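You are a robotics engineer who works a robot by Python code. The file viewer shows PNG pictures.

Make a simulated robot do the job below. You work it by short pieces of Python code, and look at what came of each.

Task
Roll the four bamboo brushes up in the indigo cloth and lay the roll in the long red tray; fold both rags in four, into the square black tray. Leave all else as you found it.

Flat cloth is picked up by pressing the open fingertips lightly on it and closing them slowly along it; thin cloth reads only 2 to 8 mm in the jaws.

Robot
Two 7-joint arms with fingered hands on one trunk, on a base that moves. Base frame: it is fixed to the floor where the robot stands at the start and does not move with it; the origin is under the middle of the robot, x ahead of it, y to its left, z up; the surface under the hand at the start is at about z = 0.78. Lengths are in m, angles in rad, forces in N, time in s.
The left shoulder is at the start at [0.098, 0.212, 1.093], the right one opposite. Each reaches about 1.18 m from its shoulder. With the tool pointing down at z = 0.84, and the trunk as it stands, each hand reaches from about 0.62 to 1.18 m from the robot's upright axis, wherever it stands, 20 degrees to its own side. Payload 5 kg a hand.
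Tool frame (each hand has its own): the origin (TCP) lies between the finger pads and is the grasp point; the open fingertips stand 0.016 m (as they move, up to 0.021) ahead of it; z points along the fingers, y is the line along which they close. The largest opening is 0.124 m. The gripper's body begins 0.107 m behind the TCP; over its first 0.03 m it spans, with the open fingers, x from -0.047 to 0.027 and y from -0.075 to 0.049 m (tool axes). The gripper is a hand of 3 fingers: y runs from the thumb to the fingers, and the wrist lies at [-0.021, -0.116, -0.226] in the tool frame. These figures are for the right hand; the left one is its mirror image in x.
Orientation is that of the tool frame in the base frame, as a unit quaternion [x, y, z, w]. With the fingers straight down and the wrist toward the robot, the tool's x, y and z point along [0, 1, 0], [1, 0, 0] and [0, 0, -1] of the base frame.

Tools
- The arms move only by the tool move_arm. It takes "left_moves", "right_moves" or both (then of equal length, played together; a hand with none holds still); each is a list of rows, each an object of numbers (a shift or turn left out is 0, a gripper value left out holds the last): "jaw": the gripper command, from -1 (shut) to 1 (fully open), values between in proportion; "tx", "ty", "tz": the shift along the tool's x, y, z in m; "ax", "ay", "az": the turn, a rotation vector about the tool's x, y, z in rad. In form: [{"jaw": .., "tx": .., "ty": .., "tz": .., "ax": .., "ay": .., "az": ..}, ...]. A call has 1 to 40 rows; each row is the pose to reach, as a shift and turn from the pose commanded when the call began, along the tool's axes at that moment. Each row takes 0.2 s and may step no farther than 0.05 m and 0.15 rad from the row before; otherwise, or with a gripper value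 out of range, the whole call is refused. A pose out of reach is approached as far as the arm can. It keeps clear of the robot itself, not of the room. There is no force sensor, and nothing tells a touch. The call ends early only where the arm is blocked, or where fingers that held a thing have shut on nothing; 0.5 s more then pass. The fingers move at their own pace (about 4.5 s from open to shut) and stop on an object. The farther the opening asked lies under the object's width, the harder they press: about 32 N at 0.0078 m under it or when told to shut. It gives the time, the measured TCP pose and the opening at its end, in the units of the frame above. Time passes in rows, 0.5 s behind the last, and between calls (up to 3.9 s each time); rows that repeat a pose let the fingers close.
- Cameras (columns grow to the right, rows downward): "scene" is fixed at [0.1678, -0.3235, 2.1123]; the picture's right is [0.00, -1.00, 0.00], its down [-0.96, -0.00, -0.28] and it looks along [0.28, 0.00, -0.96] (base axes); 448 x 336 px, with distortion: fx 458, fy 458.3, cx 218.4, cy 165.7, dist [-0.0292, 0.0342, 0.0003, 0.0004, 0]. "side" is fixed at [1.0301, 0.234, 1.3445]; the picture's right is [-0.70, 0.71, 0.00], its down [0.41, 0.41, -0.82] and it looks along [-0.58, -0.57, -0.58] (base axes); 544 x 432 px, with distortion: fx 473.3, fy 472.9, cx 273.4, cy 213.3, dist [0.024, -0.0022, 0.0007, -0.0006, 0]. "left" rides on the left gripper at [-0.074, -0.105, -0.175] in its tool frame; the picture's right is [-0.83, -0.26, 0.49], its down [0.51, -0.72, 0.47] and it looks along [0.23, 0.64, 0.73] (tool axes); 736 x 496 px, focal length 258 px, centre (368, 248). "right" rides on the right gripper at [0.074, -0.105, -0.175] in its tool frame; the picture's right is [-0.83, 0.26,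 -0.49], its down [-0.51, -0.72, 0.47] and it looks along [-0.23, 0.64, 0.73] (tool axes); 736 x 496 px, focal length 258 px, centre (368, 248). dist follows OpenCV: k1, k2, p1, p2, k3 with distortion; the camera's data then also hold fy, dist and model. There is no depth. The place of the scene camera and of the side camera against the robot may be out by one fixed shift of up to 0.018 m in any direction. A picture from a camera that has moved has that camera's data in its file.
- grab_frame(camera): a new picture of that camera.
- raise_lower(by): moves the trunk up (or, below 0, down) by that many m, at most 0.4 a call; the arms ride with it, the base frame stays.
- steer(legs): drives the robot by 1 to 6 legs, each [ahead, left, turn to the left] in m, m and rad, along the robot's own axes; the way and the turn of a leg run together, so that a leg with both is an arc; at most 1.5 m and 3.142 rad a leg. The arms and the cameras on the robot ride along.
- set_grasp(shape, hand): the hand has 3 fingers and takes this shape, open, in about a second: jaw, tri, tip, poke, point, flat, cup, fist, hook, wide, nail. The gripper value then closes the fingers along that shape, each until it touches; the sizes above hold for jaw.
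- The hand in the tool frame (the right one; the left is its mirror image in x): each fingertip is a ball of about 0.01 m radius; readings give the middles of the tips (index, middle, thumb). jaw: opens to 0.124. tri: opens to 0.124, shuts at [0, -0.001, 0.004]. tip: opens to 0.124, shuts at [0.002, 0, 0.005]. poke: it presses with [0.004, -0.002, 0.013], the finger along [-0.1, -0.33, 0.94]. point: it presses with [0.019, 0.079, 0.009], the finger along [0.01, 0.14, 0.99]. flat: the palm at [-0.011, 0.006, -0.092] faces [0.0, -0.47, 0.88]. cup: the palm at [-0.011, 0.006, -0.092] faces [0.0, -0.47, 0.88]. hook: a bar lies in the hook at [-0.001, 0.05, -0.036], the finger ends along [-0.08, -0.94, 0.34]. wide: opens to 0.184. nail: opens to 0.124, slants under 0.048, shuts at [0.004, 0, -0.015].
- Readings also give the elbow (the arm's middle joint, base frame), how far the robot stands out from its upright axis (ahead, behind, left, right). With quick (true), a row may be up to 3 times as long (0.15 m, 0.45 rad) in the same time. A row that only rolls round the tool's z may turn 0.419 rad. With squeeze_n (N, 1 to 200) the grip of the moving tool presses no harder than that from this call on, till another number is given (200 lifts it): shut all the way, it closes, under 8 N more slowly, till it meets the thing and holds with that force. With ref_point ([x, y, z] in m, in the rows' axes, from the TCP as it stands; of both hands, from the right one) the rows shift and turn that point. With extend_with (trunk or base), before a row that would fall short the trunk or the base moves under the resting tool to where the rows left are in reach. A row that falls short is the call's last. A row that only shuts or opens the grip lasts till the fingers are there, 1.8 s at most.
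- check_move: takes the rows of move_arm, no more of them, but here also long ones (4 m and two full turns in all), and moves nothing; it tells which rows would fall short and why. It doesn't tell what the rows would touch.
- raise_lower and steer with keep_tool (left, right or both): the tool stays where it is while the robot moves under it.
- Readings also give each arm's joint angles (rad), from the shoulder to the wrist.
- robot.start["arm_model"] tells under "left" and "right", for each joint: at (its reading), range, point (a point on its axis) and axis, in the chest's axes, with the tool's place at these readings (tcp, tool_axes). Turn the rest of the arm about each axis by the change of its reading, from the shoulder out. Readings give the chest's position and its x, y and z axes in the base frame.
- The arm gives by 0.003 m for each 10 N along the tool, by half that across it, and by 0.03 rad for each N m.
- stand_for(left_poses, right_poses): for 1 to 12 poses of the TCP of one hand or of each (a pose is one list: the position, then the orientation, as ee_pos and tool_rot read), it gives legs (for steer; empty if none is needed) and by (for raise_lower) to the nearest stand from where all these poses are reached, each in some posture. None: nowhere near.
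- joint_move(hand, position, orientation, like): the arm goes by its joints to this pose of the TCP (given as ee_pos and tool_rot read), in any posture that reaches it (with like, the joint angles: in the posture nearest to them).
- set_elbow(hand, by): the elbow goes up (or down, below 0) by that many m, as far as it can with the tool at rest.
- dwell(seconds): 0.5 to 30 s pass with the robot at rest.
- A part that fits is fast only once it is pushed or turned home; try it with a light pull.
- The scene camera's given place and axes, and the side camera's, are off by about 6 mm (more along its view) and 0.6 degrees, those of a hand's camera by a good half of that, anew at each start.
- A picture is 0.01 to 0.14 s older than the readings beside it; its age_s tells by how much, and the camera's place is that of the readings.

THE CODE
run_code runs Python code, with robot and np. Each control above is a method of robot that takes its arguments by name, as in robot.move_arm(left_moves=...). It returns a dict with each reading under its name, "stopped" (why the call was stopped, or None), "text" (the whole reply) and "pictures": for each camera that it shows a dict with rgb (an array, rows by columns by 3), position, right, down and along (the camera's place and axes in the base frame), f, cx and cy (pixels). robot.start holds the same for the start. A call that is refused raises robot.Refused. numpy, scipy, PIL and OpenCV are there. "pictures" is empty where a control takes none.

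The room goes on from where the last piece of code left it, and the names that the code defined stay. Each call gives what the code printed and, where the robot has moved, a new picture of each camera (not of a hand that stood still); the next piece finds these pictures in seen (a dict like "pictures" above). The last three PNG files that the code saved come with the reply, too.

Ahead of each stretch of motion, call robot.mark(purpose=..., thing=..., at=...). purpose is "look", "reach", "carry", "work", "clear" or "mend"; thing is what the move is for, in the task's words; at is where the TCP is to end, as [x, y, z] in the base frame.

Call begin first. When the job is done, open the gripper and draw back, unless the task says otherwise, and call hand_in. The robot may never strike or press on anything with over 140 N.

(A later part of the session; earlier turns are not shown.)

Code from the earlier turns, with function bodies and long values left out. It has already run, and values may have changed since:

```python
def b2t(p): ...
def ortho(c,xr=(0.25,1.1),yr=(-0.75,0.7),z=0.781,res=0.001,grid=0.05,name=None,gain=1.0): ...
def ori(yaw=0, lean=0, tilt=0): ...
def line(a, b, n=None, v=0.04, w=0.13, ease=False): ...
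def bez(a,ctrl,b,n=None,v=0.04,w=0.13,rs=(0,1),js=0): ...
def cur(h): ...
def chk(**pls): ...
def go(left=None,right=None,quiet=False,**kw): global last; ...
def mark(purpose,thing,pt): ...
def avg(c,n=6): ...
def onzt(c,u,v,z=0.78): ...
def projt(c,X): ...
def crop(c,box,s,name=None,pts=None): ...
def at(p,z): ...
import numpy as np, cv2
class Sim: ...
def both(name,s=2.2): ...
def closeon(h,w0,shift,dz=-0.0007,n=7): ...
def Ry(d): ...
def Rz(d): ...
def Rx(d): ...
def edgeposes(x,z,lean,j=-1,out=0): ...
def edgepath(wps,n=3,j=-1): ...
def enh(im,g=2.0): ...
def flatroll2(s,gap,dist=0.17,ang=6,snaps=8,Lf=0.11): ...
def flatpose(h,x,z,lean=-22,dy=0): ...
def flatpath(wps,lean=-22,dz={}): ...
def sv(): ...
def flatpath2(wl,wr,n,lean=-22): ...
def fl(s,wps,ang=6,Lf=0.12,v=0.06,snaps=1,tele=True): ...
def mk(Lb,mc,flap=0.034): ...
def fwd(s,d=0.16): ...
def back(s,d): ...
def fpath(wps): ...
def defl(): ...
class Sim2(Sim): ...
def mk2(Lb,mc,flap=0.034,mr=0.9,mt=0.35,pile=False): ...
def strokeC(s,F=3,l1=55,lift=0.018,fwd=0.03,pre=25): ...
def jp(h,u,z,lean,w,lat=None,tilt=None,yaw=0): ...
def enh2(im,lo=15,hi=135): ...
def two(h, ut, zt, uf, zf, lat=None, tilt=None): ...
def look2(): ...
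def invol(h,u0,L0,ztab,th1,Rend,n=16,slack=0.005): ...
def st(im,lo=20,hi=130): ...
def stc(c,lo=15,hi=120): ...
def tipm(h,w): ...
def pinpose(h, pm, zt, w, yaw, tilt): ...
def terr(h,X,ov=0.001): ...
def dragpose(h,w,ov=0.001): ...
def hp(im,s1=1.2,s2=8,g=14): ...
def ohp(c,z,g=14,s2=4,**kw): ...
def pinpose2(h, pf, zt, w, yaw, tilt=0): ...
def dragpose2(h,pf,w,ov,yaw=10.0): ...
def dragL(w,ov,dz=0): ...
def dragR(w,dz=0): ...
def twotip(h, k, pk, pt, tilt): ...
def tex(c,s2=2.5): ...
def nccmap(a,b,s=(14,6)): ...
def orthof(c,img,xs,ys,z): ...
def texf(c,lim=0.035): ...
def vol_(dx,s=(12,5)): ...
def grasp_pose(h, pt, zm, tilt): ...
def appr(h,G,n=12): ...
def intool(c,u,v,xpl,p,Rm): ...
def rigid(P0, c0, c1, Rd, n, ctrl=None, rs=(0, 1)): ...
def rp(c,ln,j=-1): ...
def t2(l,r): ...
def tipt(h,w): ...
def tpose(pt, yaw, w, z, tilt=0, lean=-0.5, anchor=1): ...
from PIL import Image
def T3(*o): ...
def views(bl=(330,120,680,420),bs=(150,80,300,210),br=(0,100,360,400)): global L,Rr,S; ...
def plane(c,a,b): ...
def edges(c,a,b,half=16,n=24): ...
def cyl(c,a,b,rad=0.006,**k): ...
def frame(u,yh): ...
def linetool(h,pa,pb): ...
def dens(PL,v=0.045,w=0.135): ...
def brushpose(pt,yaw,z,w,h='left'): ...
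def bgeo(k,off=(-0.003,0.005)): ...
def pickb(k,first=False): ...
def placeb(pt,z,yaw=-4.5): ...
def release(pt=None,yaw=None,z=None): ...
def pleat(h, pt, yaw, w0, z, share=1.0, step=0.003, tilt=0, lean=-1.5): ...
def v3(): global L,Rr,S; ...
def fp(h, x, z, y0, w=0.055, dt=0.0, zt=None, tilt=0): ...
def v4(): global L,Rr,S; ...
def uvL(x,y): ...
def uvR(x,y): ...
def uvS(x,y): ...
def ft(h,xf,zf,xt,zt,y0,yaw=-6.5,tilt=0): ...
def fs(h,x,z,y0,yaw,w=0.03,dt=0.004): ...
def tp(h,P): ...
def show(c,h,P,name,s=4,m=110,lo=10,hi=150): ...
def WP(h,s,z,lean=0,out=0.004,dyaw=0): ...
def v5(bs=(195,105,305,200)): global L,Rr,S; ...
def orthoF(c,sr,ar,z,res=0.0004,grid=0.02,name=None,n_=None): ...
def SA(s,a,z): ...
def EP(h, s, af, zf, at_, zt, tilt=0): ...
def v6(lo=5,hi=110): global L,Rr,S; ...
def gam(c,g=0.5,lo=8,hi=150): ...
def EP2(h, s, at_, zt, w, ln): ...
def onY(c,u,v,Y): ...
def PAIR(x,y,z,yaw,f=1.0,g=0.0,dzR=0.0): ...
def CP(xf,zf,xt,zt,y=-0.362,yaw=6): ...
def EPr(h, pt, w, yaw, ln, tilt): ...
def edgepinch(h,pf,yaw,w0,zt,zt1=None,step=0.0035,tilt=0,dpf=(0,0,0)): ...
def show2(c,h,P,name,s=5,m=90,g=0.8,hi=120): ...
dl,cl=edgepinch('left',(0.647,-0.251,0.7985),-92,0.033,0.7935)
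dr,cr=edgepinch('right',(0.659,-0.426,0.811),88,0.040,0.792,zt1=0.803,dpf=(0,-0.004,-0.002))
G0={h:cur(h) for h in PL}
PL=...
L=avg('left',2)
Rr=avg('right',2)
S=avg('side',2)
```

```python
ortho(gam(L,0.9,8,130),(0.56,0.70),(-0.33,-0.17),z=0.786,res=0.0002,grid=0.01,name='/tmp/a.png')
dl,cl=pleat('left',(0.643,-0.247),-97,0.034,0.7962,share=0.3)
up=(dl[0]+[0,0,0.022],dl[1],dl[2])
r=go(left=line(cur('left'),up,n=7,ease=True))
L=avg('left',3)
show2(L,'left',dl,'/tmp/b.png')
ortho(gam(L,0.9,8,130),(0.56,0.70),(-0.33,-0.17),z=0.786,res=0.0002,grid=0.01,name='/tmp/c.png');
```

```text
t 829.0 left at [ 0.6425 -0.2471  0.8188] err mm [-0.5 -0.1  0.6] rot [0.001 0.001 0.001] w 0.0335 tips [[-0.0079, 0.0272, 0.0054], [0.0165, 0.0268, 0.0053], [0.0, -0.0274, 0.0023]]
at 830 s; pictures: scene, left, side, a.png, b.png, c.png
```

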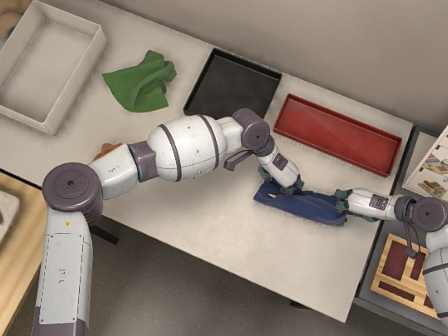

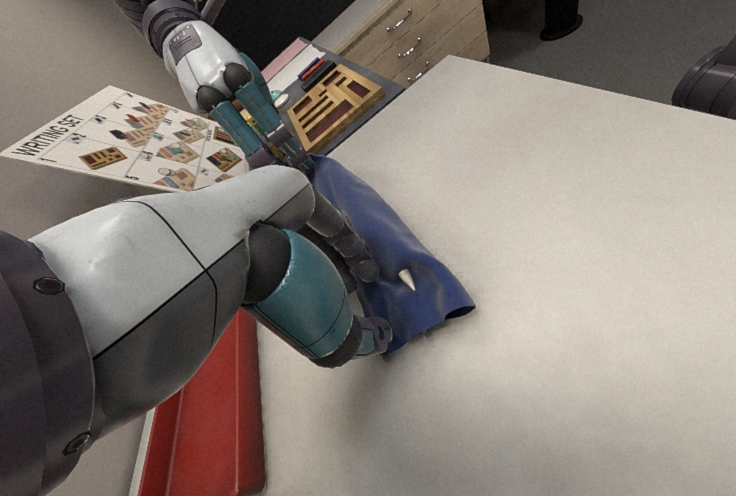

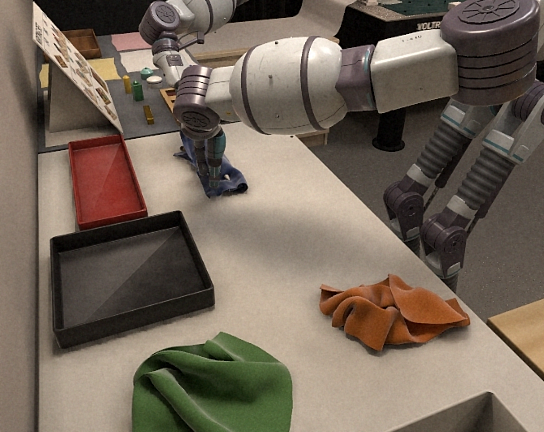

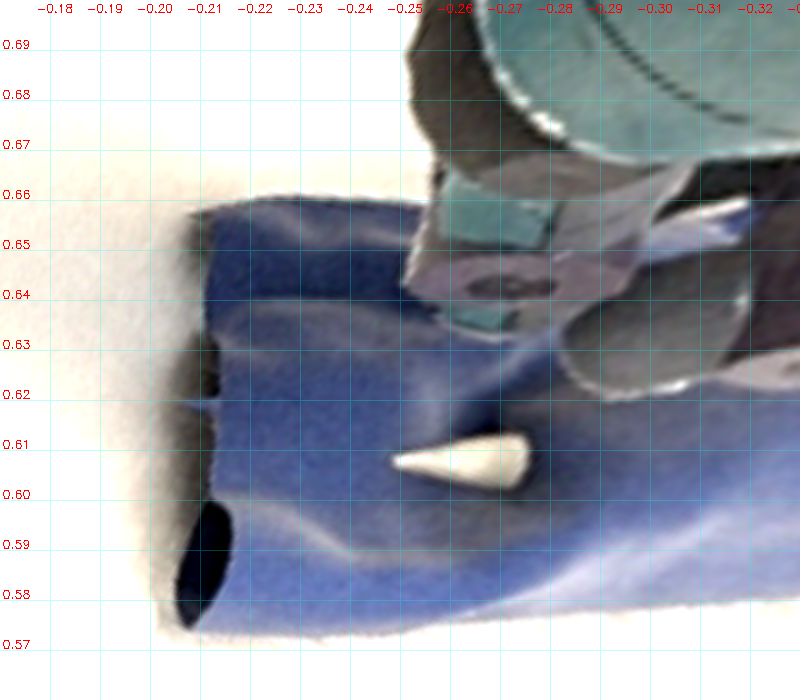

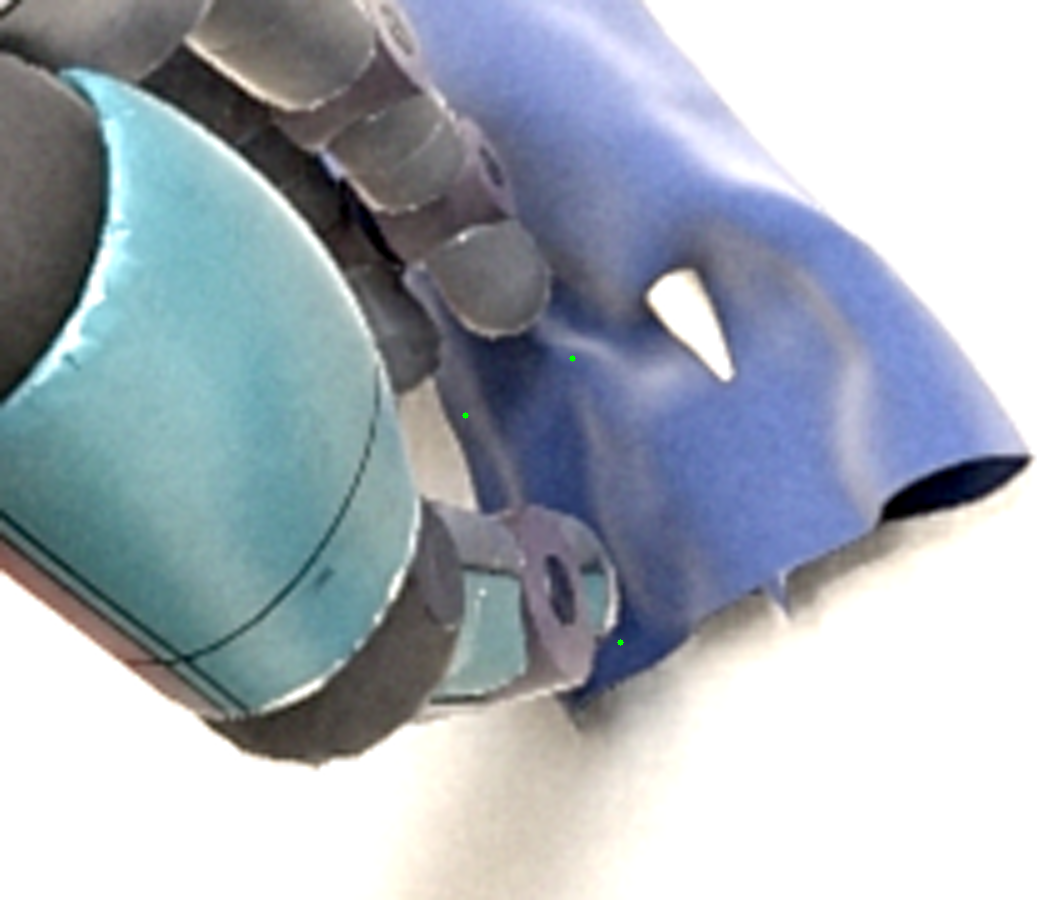

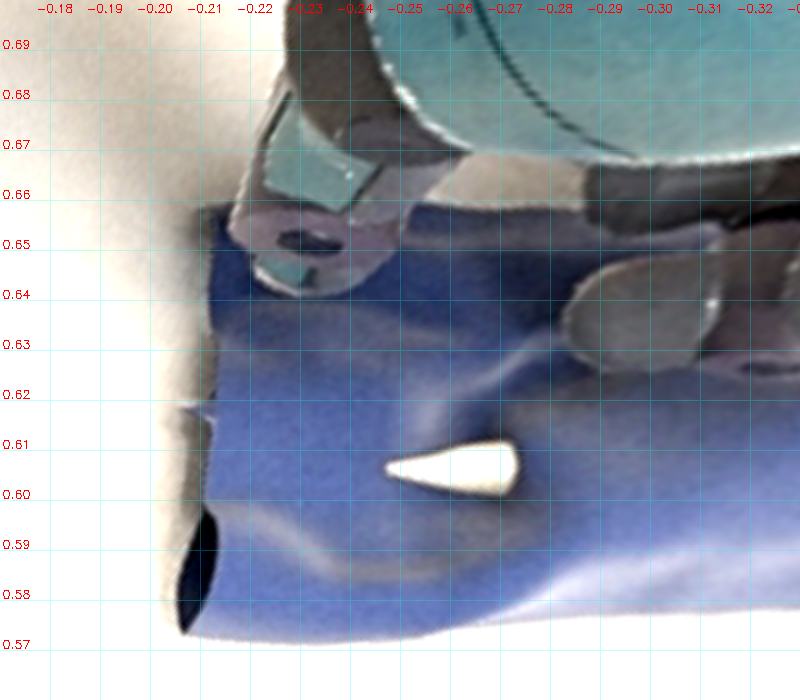

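```python
S=avg('scene');D=avg('side');L=avg('left',3);R=avg('right',3)
a=ortho(gam(S,0.7,5,220),(0.4,0.98),(-0.6,-0.1),0.79,0.0007)
b=ortho(gam(D,0.7,5,220),(0.4,0.98),(-0.6,-0.1),0.79,0.0007)
Image.fromarray(np.hstack([a,b])).save('a.png')
Image.fromarray(cv2.resize(gam(L,0.7,5,200)['rgb'],None,fx=1.8,fy=1.8,interpolation=cv2.INTER_CUBIC)).save('b.png')
Image.fromarray(cv2.resize(gam(R,0.7,5,200)['rgb'],None,fx=1.8,fy=1.8,interpolation=cv2.INTER_CUBIC)).save('c.png')
print(cur('left'),cur('right'))
```

```text
(array([ 0.643 , -0.247 ,  0.8182]), array([[ 0.9925, -0.1218, -0.0032],
       [-0.1219, -0.9922, -0.026 ],
       [ 0.    ,  0.0262, -0.9997]]), -0.4516129032258064) (array([ 0.637 , -0.4507,  0.8504]), array([[-0.9994,  0.0341,  0.0073],
       [ 0.0349,  0.9776,  0.2078],
       [-0.    ,  0.2079, -0.9781]]), -1)
at 830 s; pictures: a.png, b.png, c.png
```

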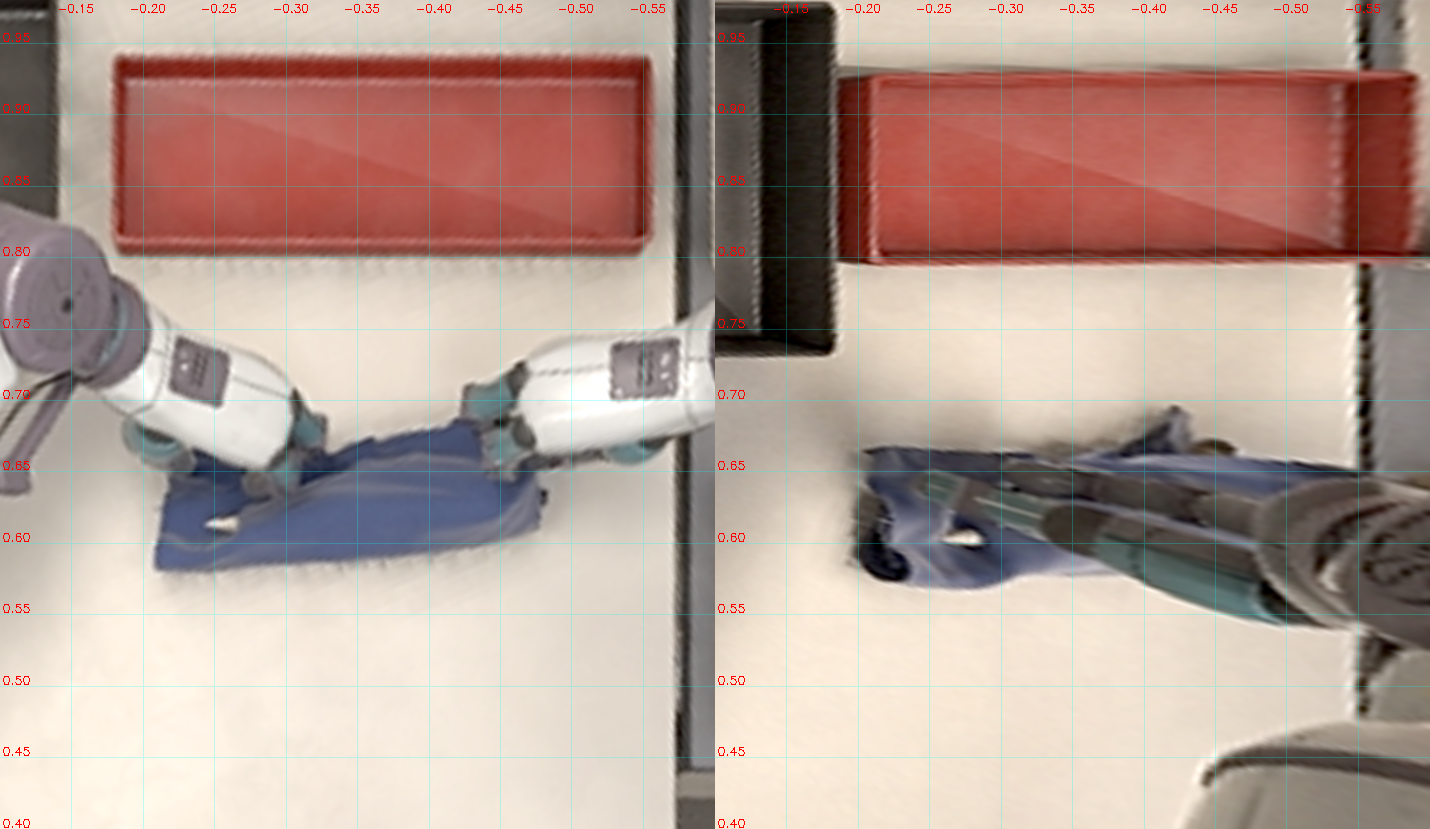

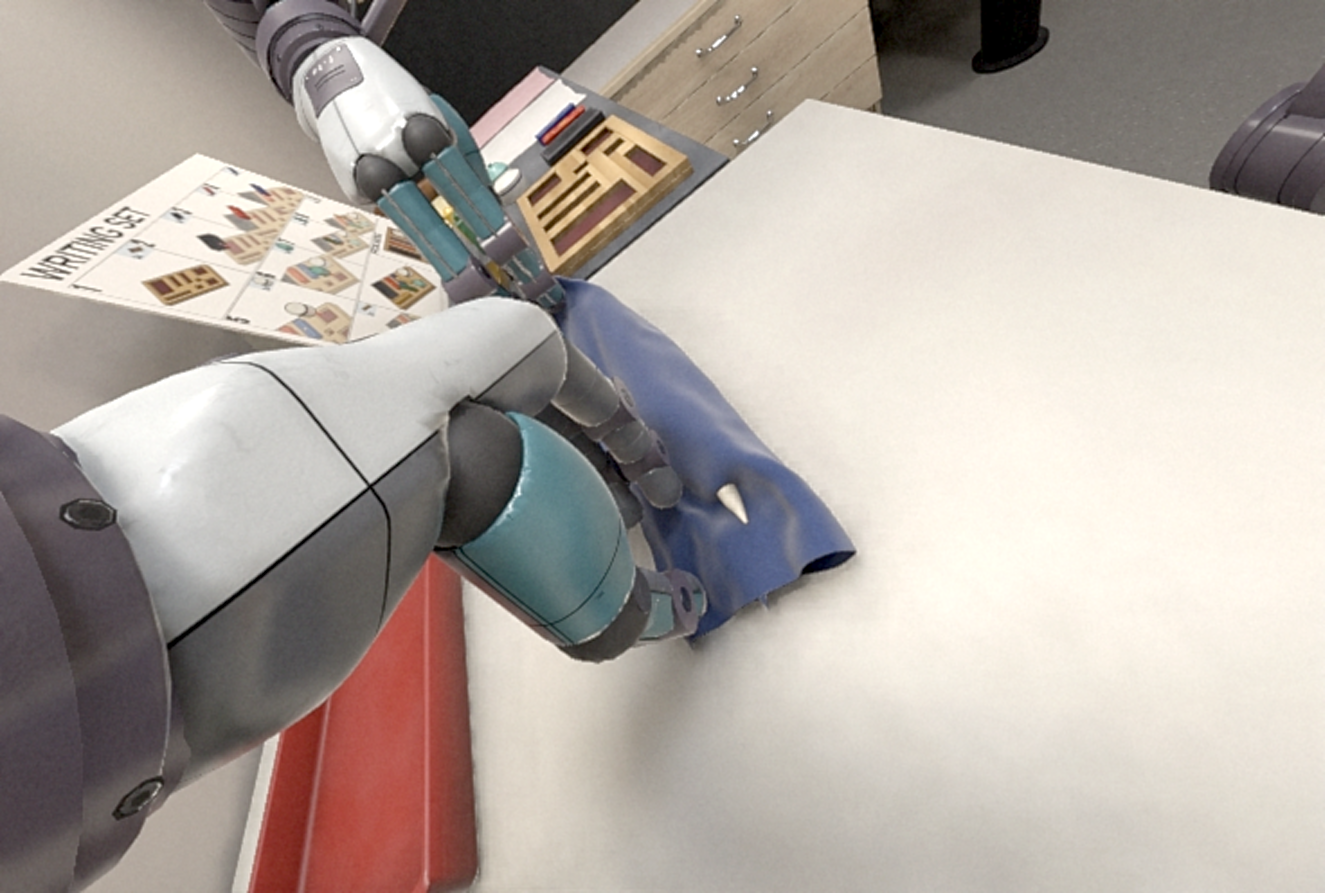

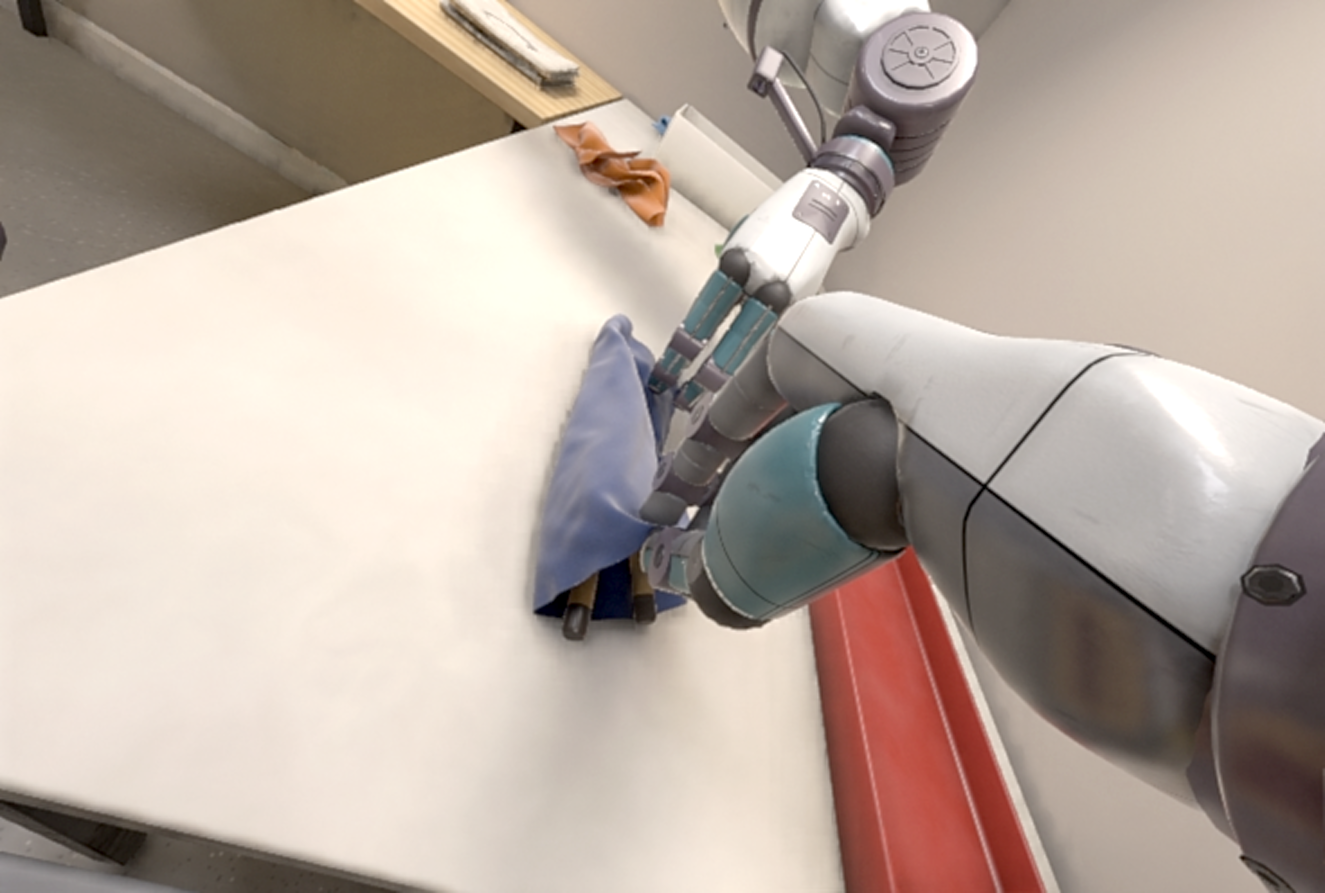

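```python
dl,cl=pleat('left',(0.643,-0.247),-97,0.034,0.7962,share=0.3)
mark('mend','indigo cloth',cl[-1][0])
r=go(left=line(cur('left'),dl,n=3,ease=True)+cl+[cl[-1]],squeeze_n=25)
L=avg('left',3);R=avg('right',3);D=avg('side',3)
show2(L,'left',cur('left'),'a.png',s=4,m=110)
crop(gam(R,0.8,8,160),(270,150,430,370),5,'b.png')
print(D['rgb'].shape)
Image.fromarray(cv2.resize(D['rgb'],None,fx=2,fy=2,interpolation=cv2.INTER_CUBIC)).save('c.png')
```

```text
t 833.8 left at [ 0.6425 -0.2538  0.7979] err mm [ 0.3 -0.   1.7] rot [-0.001  0.003  0.003] w 0.0034 tips [[-0.0099, 0.0094, 0.0046], [0.0155, 0.0058, 0.0021], [-0.0011, -0.0068, 0.0021]]
(432, 544, 3)
at 836 s; pictures: scene, left, side, a.png, b.png, c.png
```

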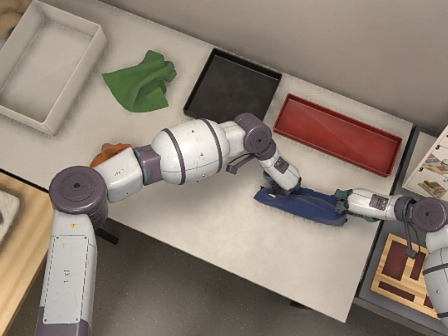

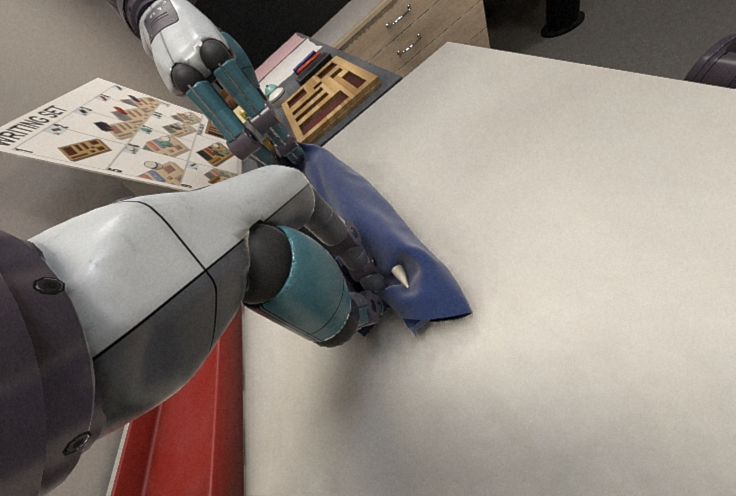

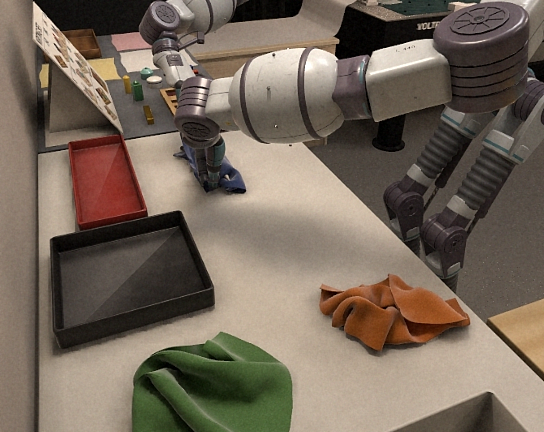

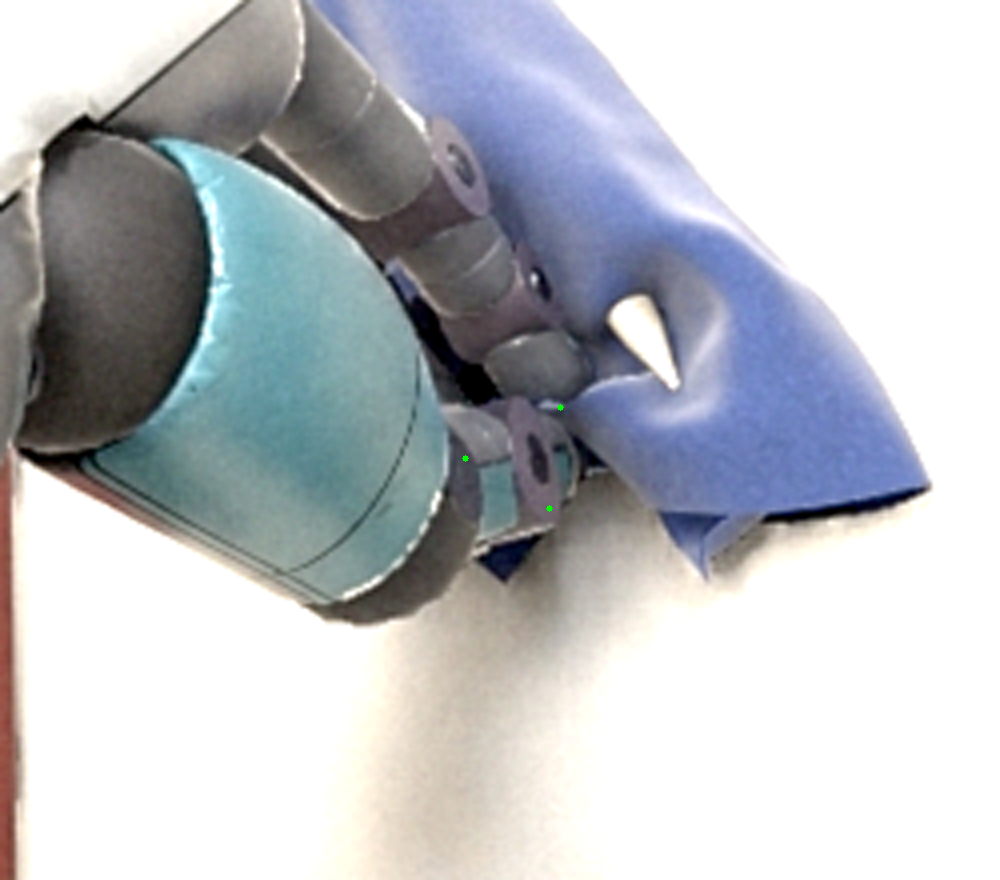

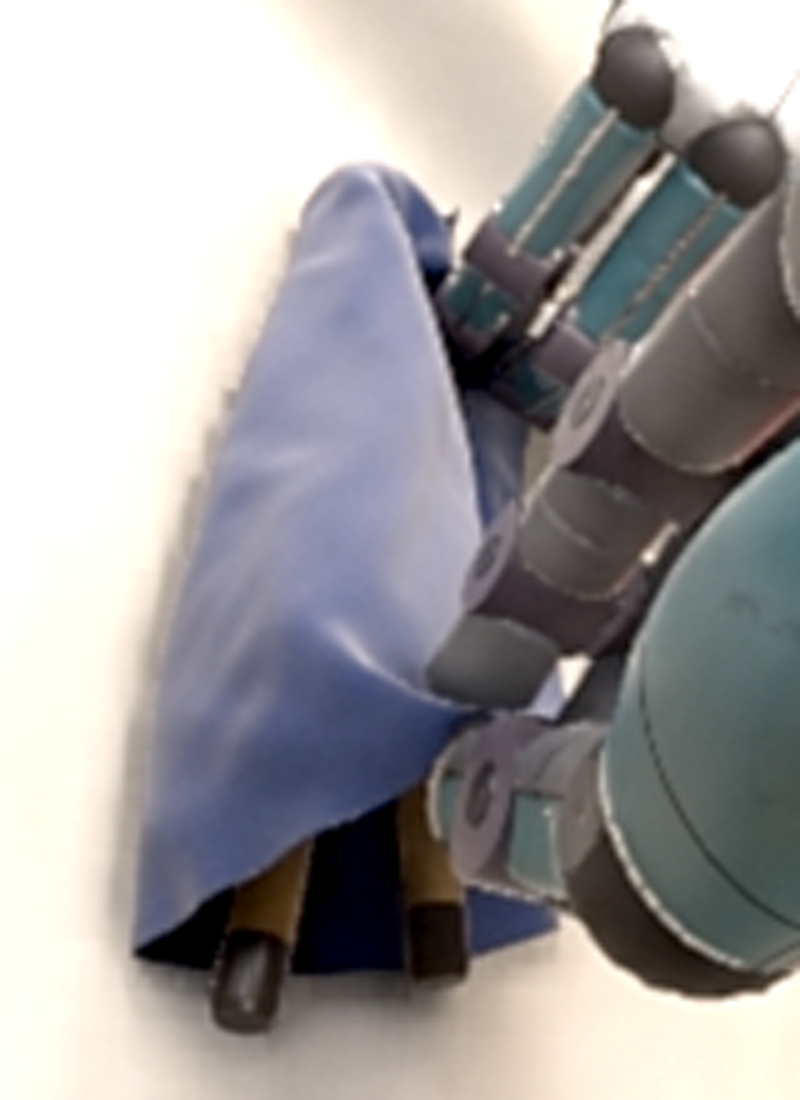

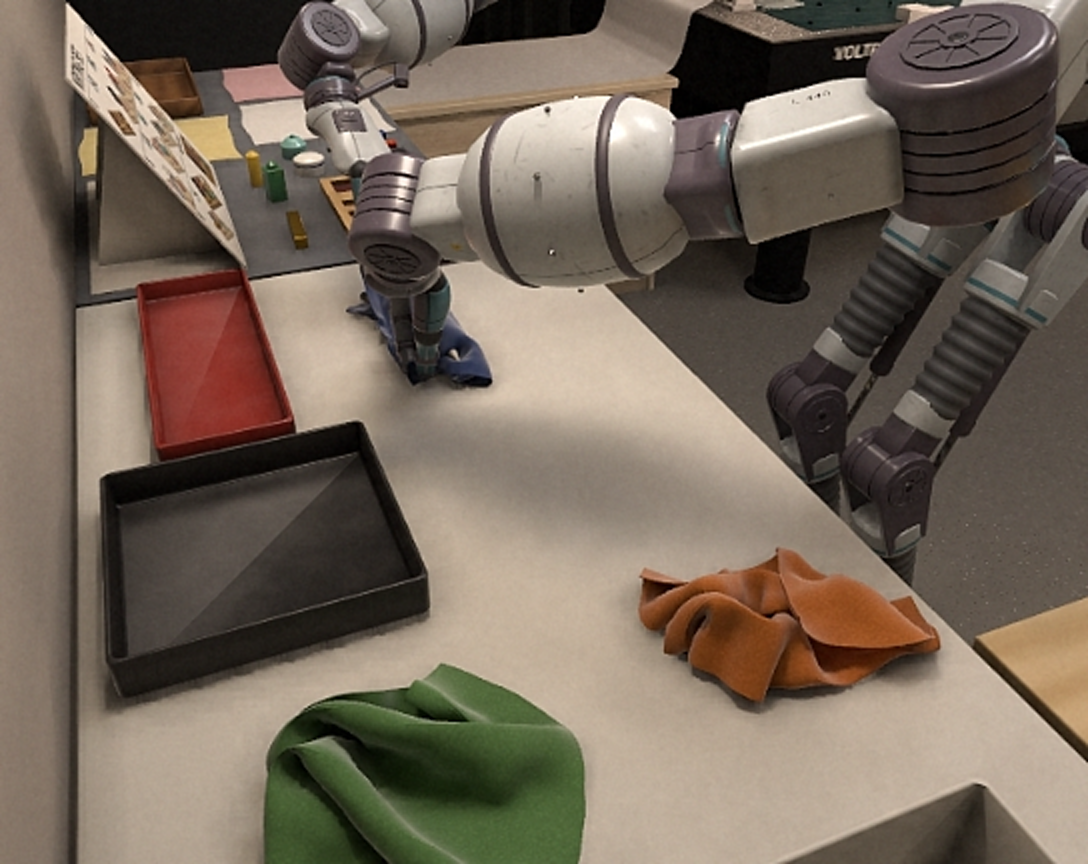

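```python
pL=cur('left')[0];pR=cur('right')[0]
A1={'left':(np.array([0.63,-0.219,0.858]),ori(-94,-10),-1),'right':(np.array([0.622,-0.449,0.862]),ori(88,-12),-1)}
mark('mend','indigo cloth',A1['left'][0])
r=go(left=bez(cur('left'),[[0.643,-0.228,0.812],[0.64,-0.219,0.83]],A1['left'],n=8),right=line(cur('right'),A1['right'],n=8,ease=True))
def look(g=0.8,hi=170):
    global L,R,D,S
    L=avg('left',3);R=avg('right',3);D=avg('side',3);S=avg('scene',4)
def both(name,bl,br,s=3,g=0.8,hi=170):
    a=crop(gam(L,g,8,hi),bl,s);b=crop(gam(R,g,8,hi),br,s);hh=max(a.shape[0],b.shape[0])
    pd=lambda x:np.pad(x,((0,hh-x.shape[0]),(0,0),(0,0)))
    Image.fromarray(np.hstack([pd(a),pd(b)])).save(name)
look();both('a.png',(280,120,520,400),(230,130,470,410))
crop(gam(D,0.7,5,200),(140,100,290,220),6,'b.png')
```

```text
t 838.0 left at [ 0.6292 -0.2202  0.8586] err mm [-0.8 -1.2  0.6] rot [-0.009  0.001 -0.002] w 0.0013 tips [[-0.0057, 0.0111, 0.0045], [0.0165, 0.0083, 0.0037], [0.0024, -0.0064, 0.0008]]
t 838.0 right at [ 0.6219 -0.4475  0.8616] err mm [-0.1  1.5 -0.4] rot [0.002 0.001 0.002] w 0.0042 tips [[0.007, 0.0107, 0.0045], [-0.0153, 0.0098, 0.0038], [-0.0024, -0.0062, 0.0006]]
at 841 s; pictures: scene, right, left, side, a.png, b.png
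```

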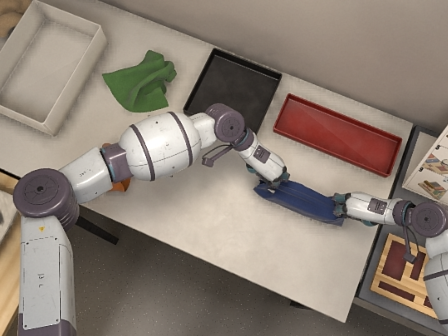

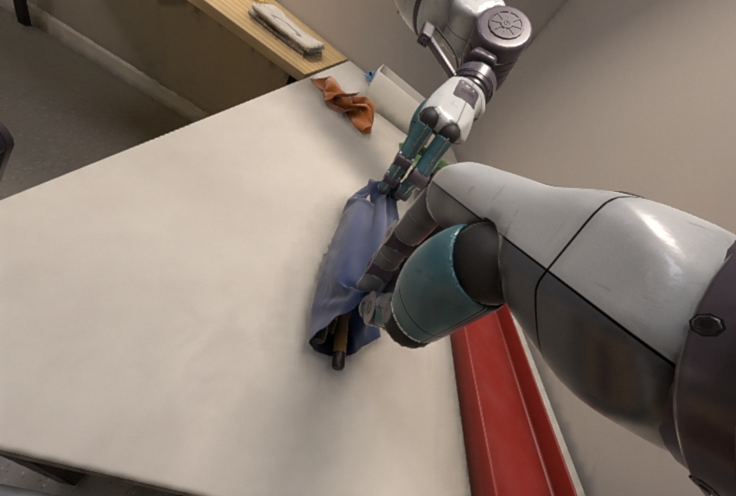

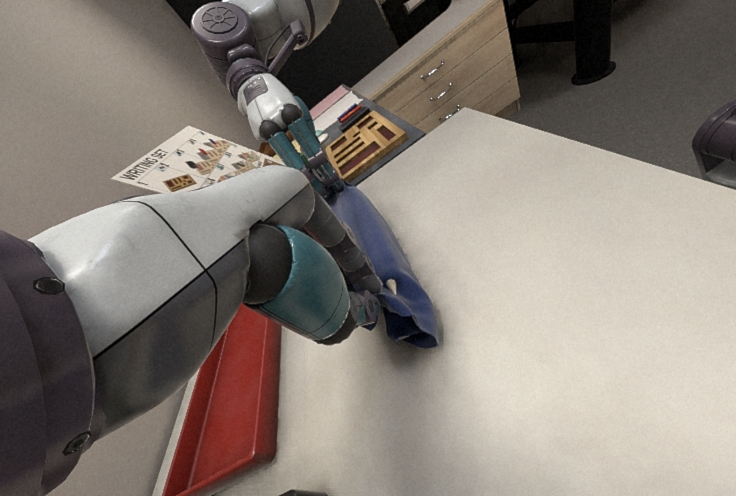

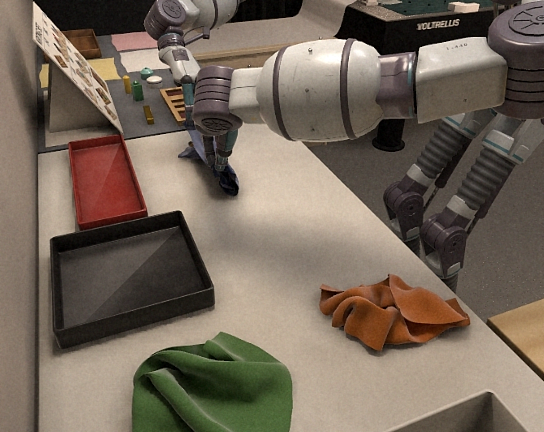

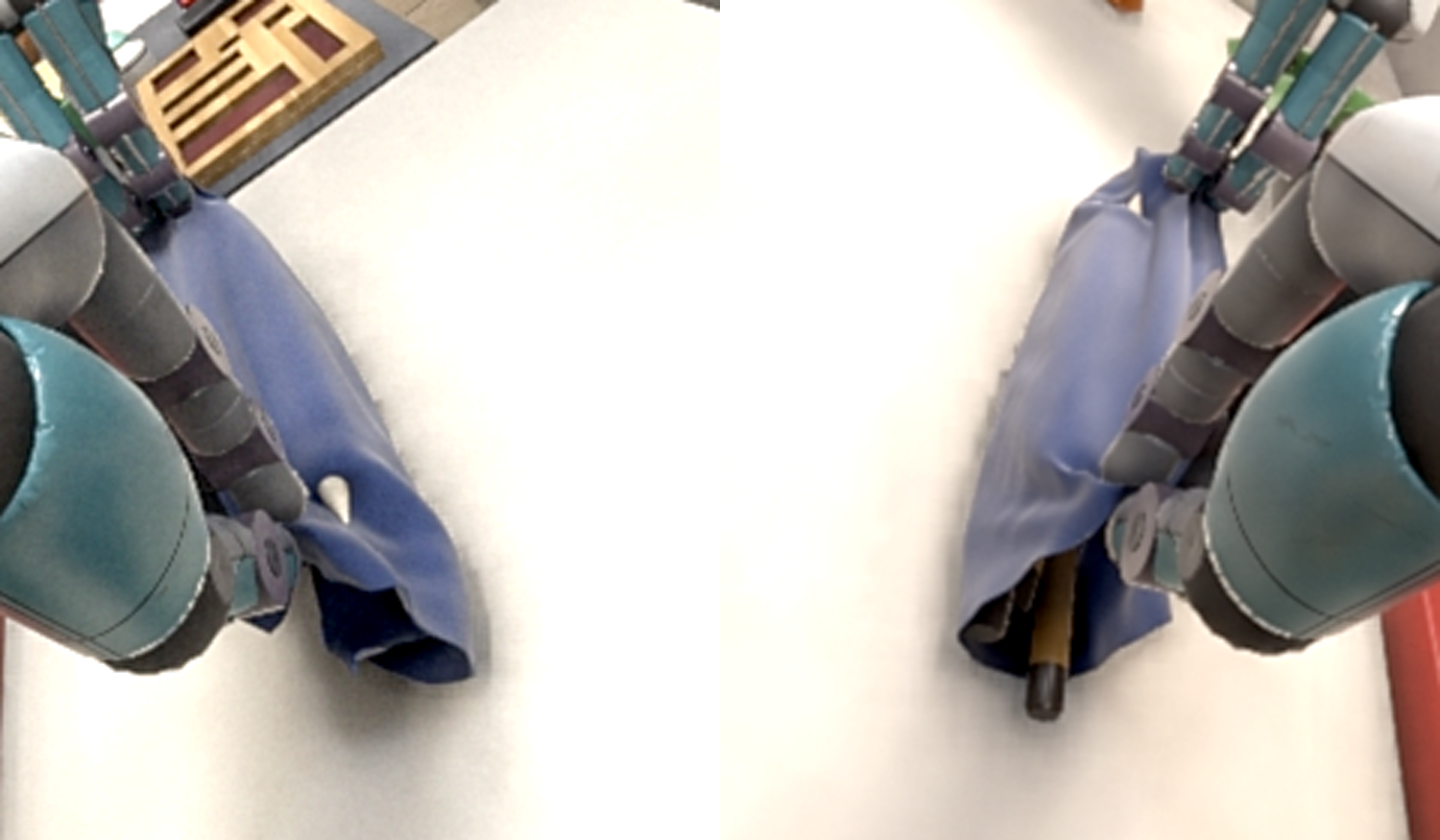

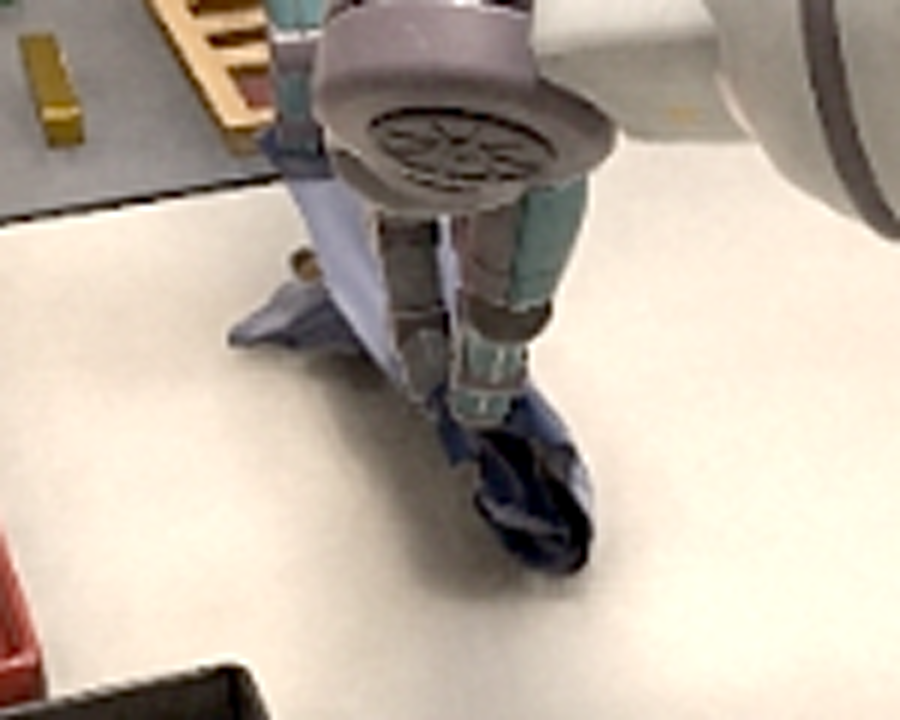

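```python
crop(gam(L,0.6,5,130),(340,240,470,370),8,'a.png')
crop(gam(R,0.6,5,150),(330,160,420,250),10,'b.png')
crop(gam(R,0.55,5,150),(290,280,400,390),9,'c.png')
```

```text
at 841 s; pictures: a.png, b.png, c.png
```

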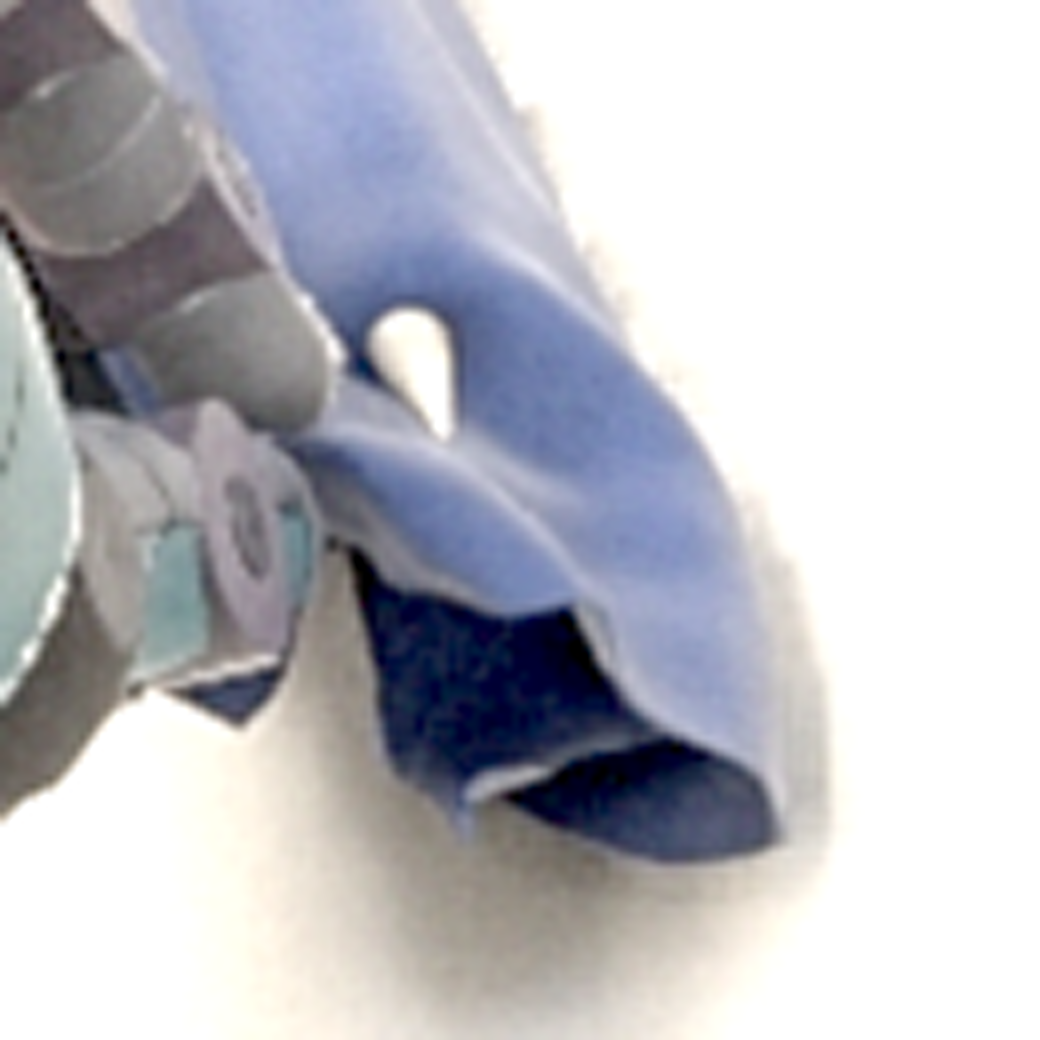

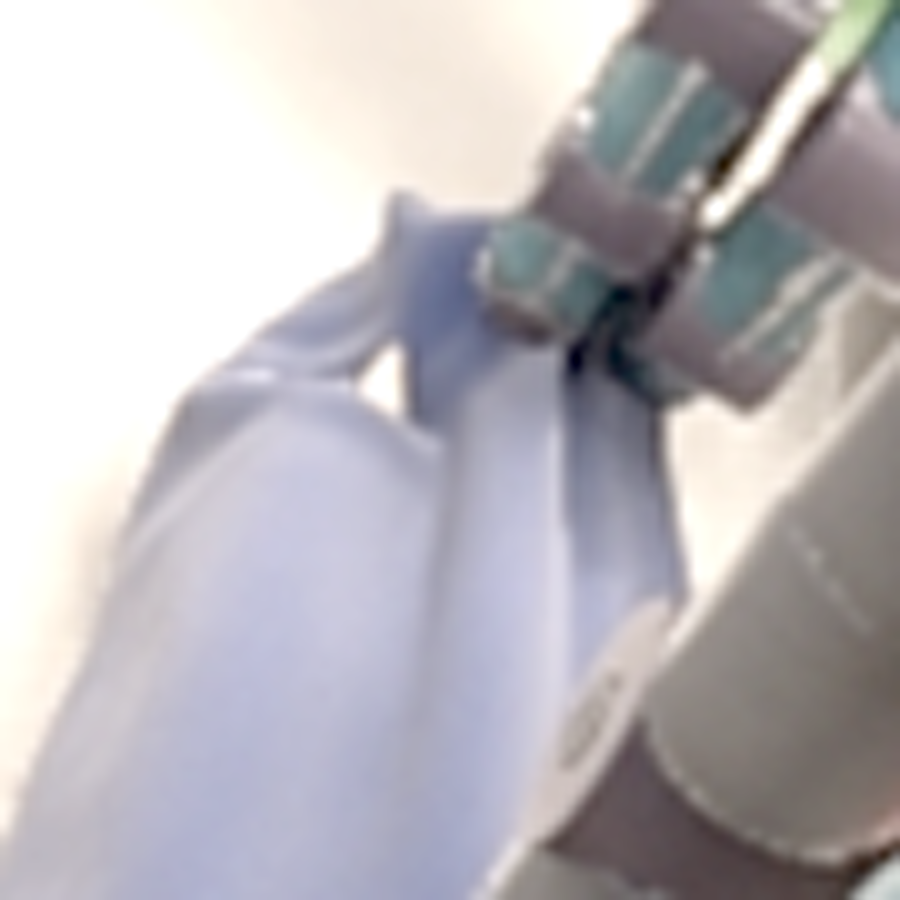

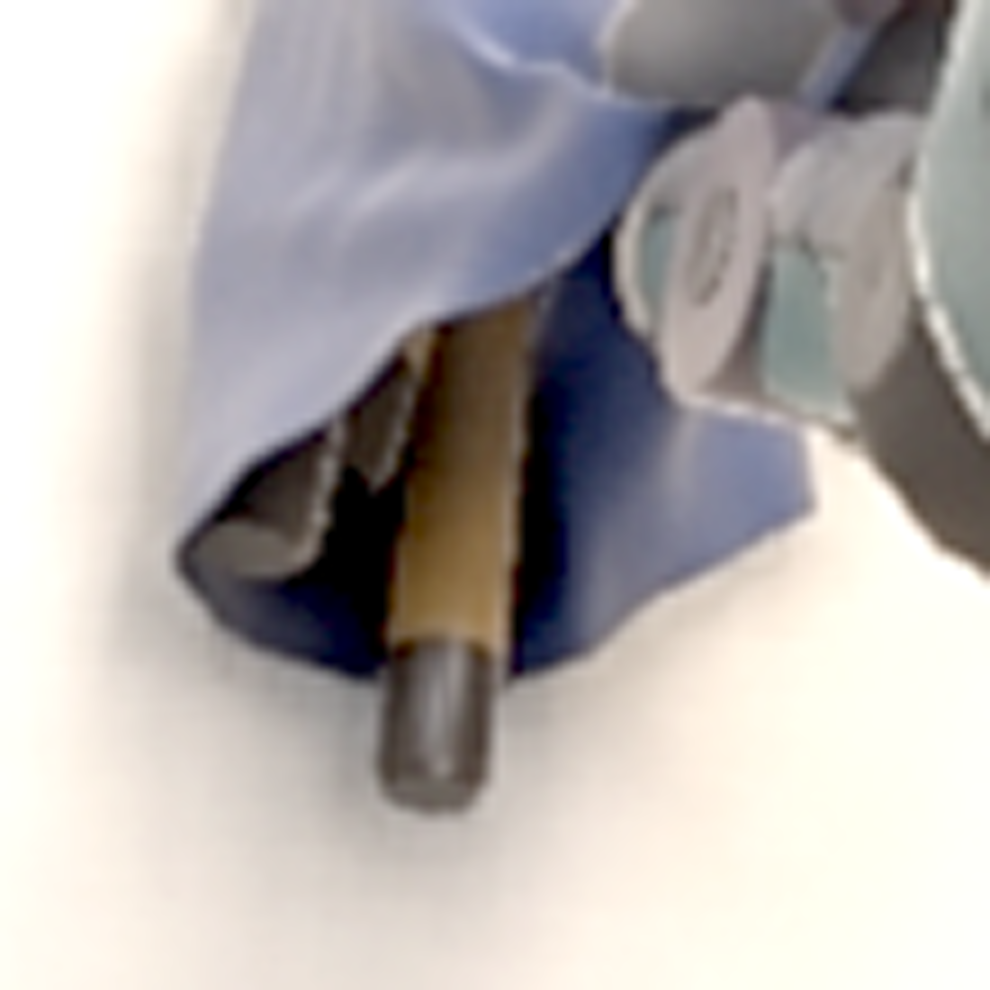

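```python
print('tip',T3((L,395.1,294.1),(R,369.0,194.0)))
print('handle end',onzt(R,290+437/9-.5,280+785/9-.5,0.787),onzt(R,290+437/9-.5,280+785/9-.5,0.797))
print('side end',T3((R,290+437/9-.5,280+785/9-.5),(D,140+305/6-.5,100+265/6-.5)))
print(tp('left',cur('left')))
a=ortho(gam(S,0.7,5,220),(0.5,0.8),(-0.55,-0.15),0.81,0.0004,name='a.png')
crop(gam(avg('side',8),0.5,5,120),(190,150,260,210),14,'b.png')
```

```text
tip (array([ 0.6081, -0.2296,  0.8334]), [0.0008, 0.0008])
handle end [ 0.6372 -0.4711  0.787 ] [ 0.633  -0.4762  0.797 ]
side end (array([ 0.6388, -0.4712,  0.7868]), [0.0015, 0.0015])
[[ 0.6203 -0.2286  0.8547]
 [ 0.6455 -0.2308  0.8548]
 [ 0.6307 -0.2089  0.8522]]
at 846 s; pictures: a.png, b.png
```

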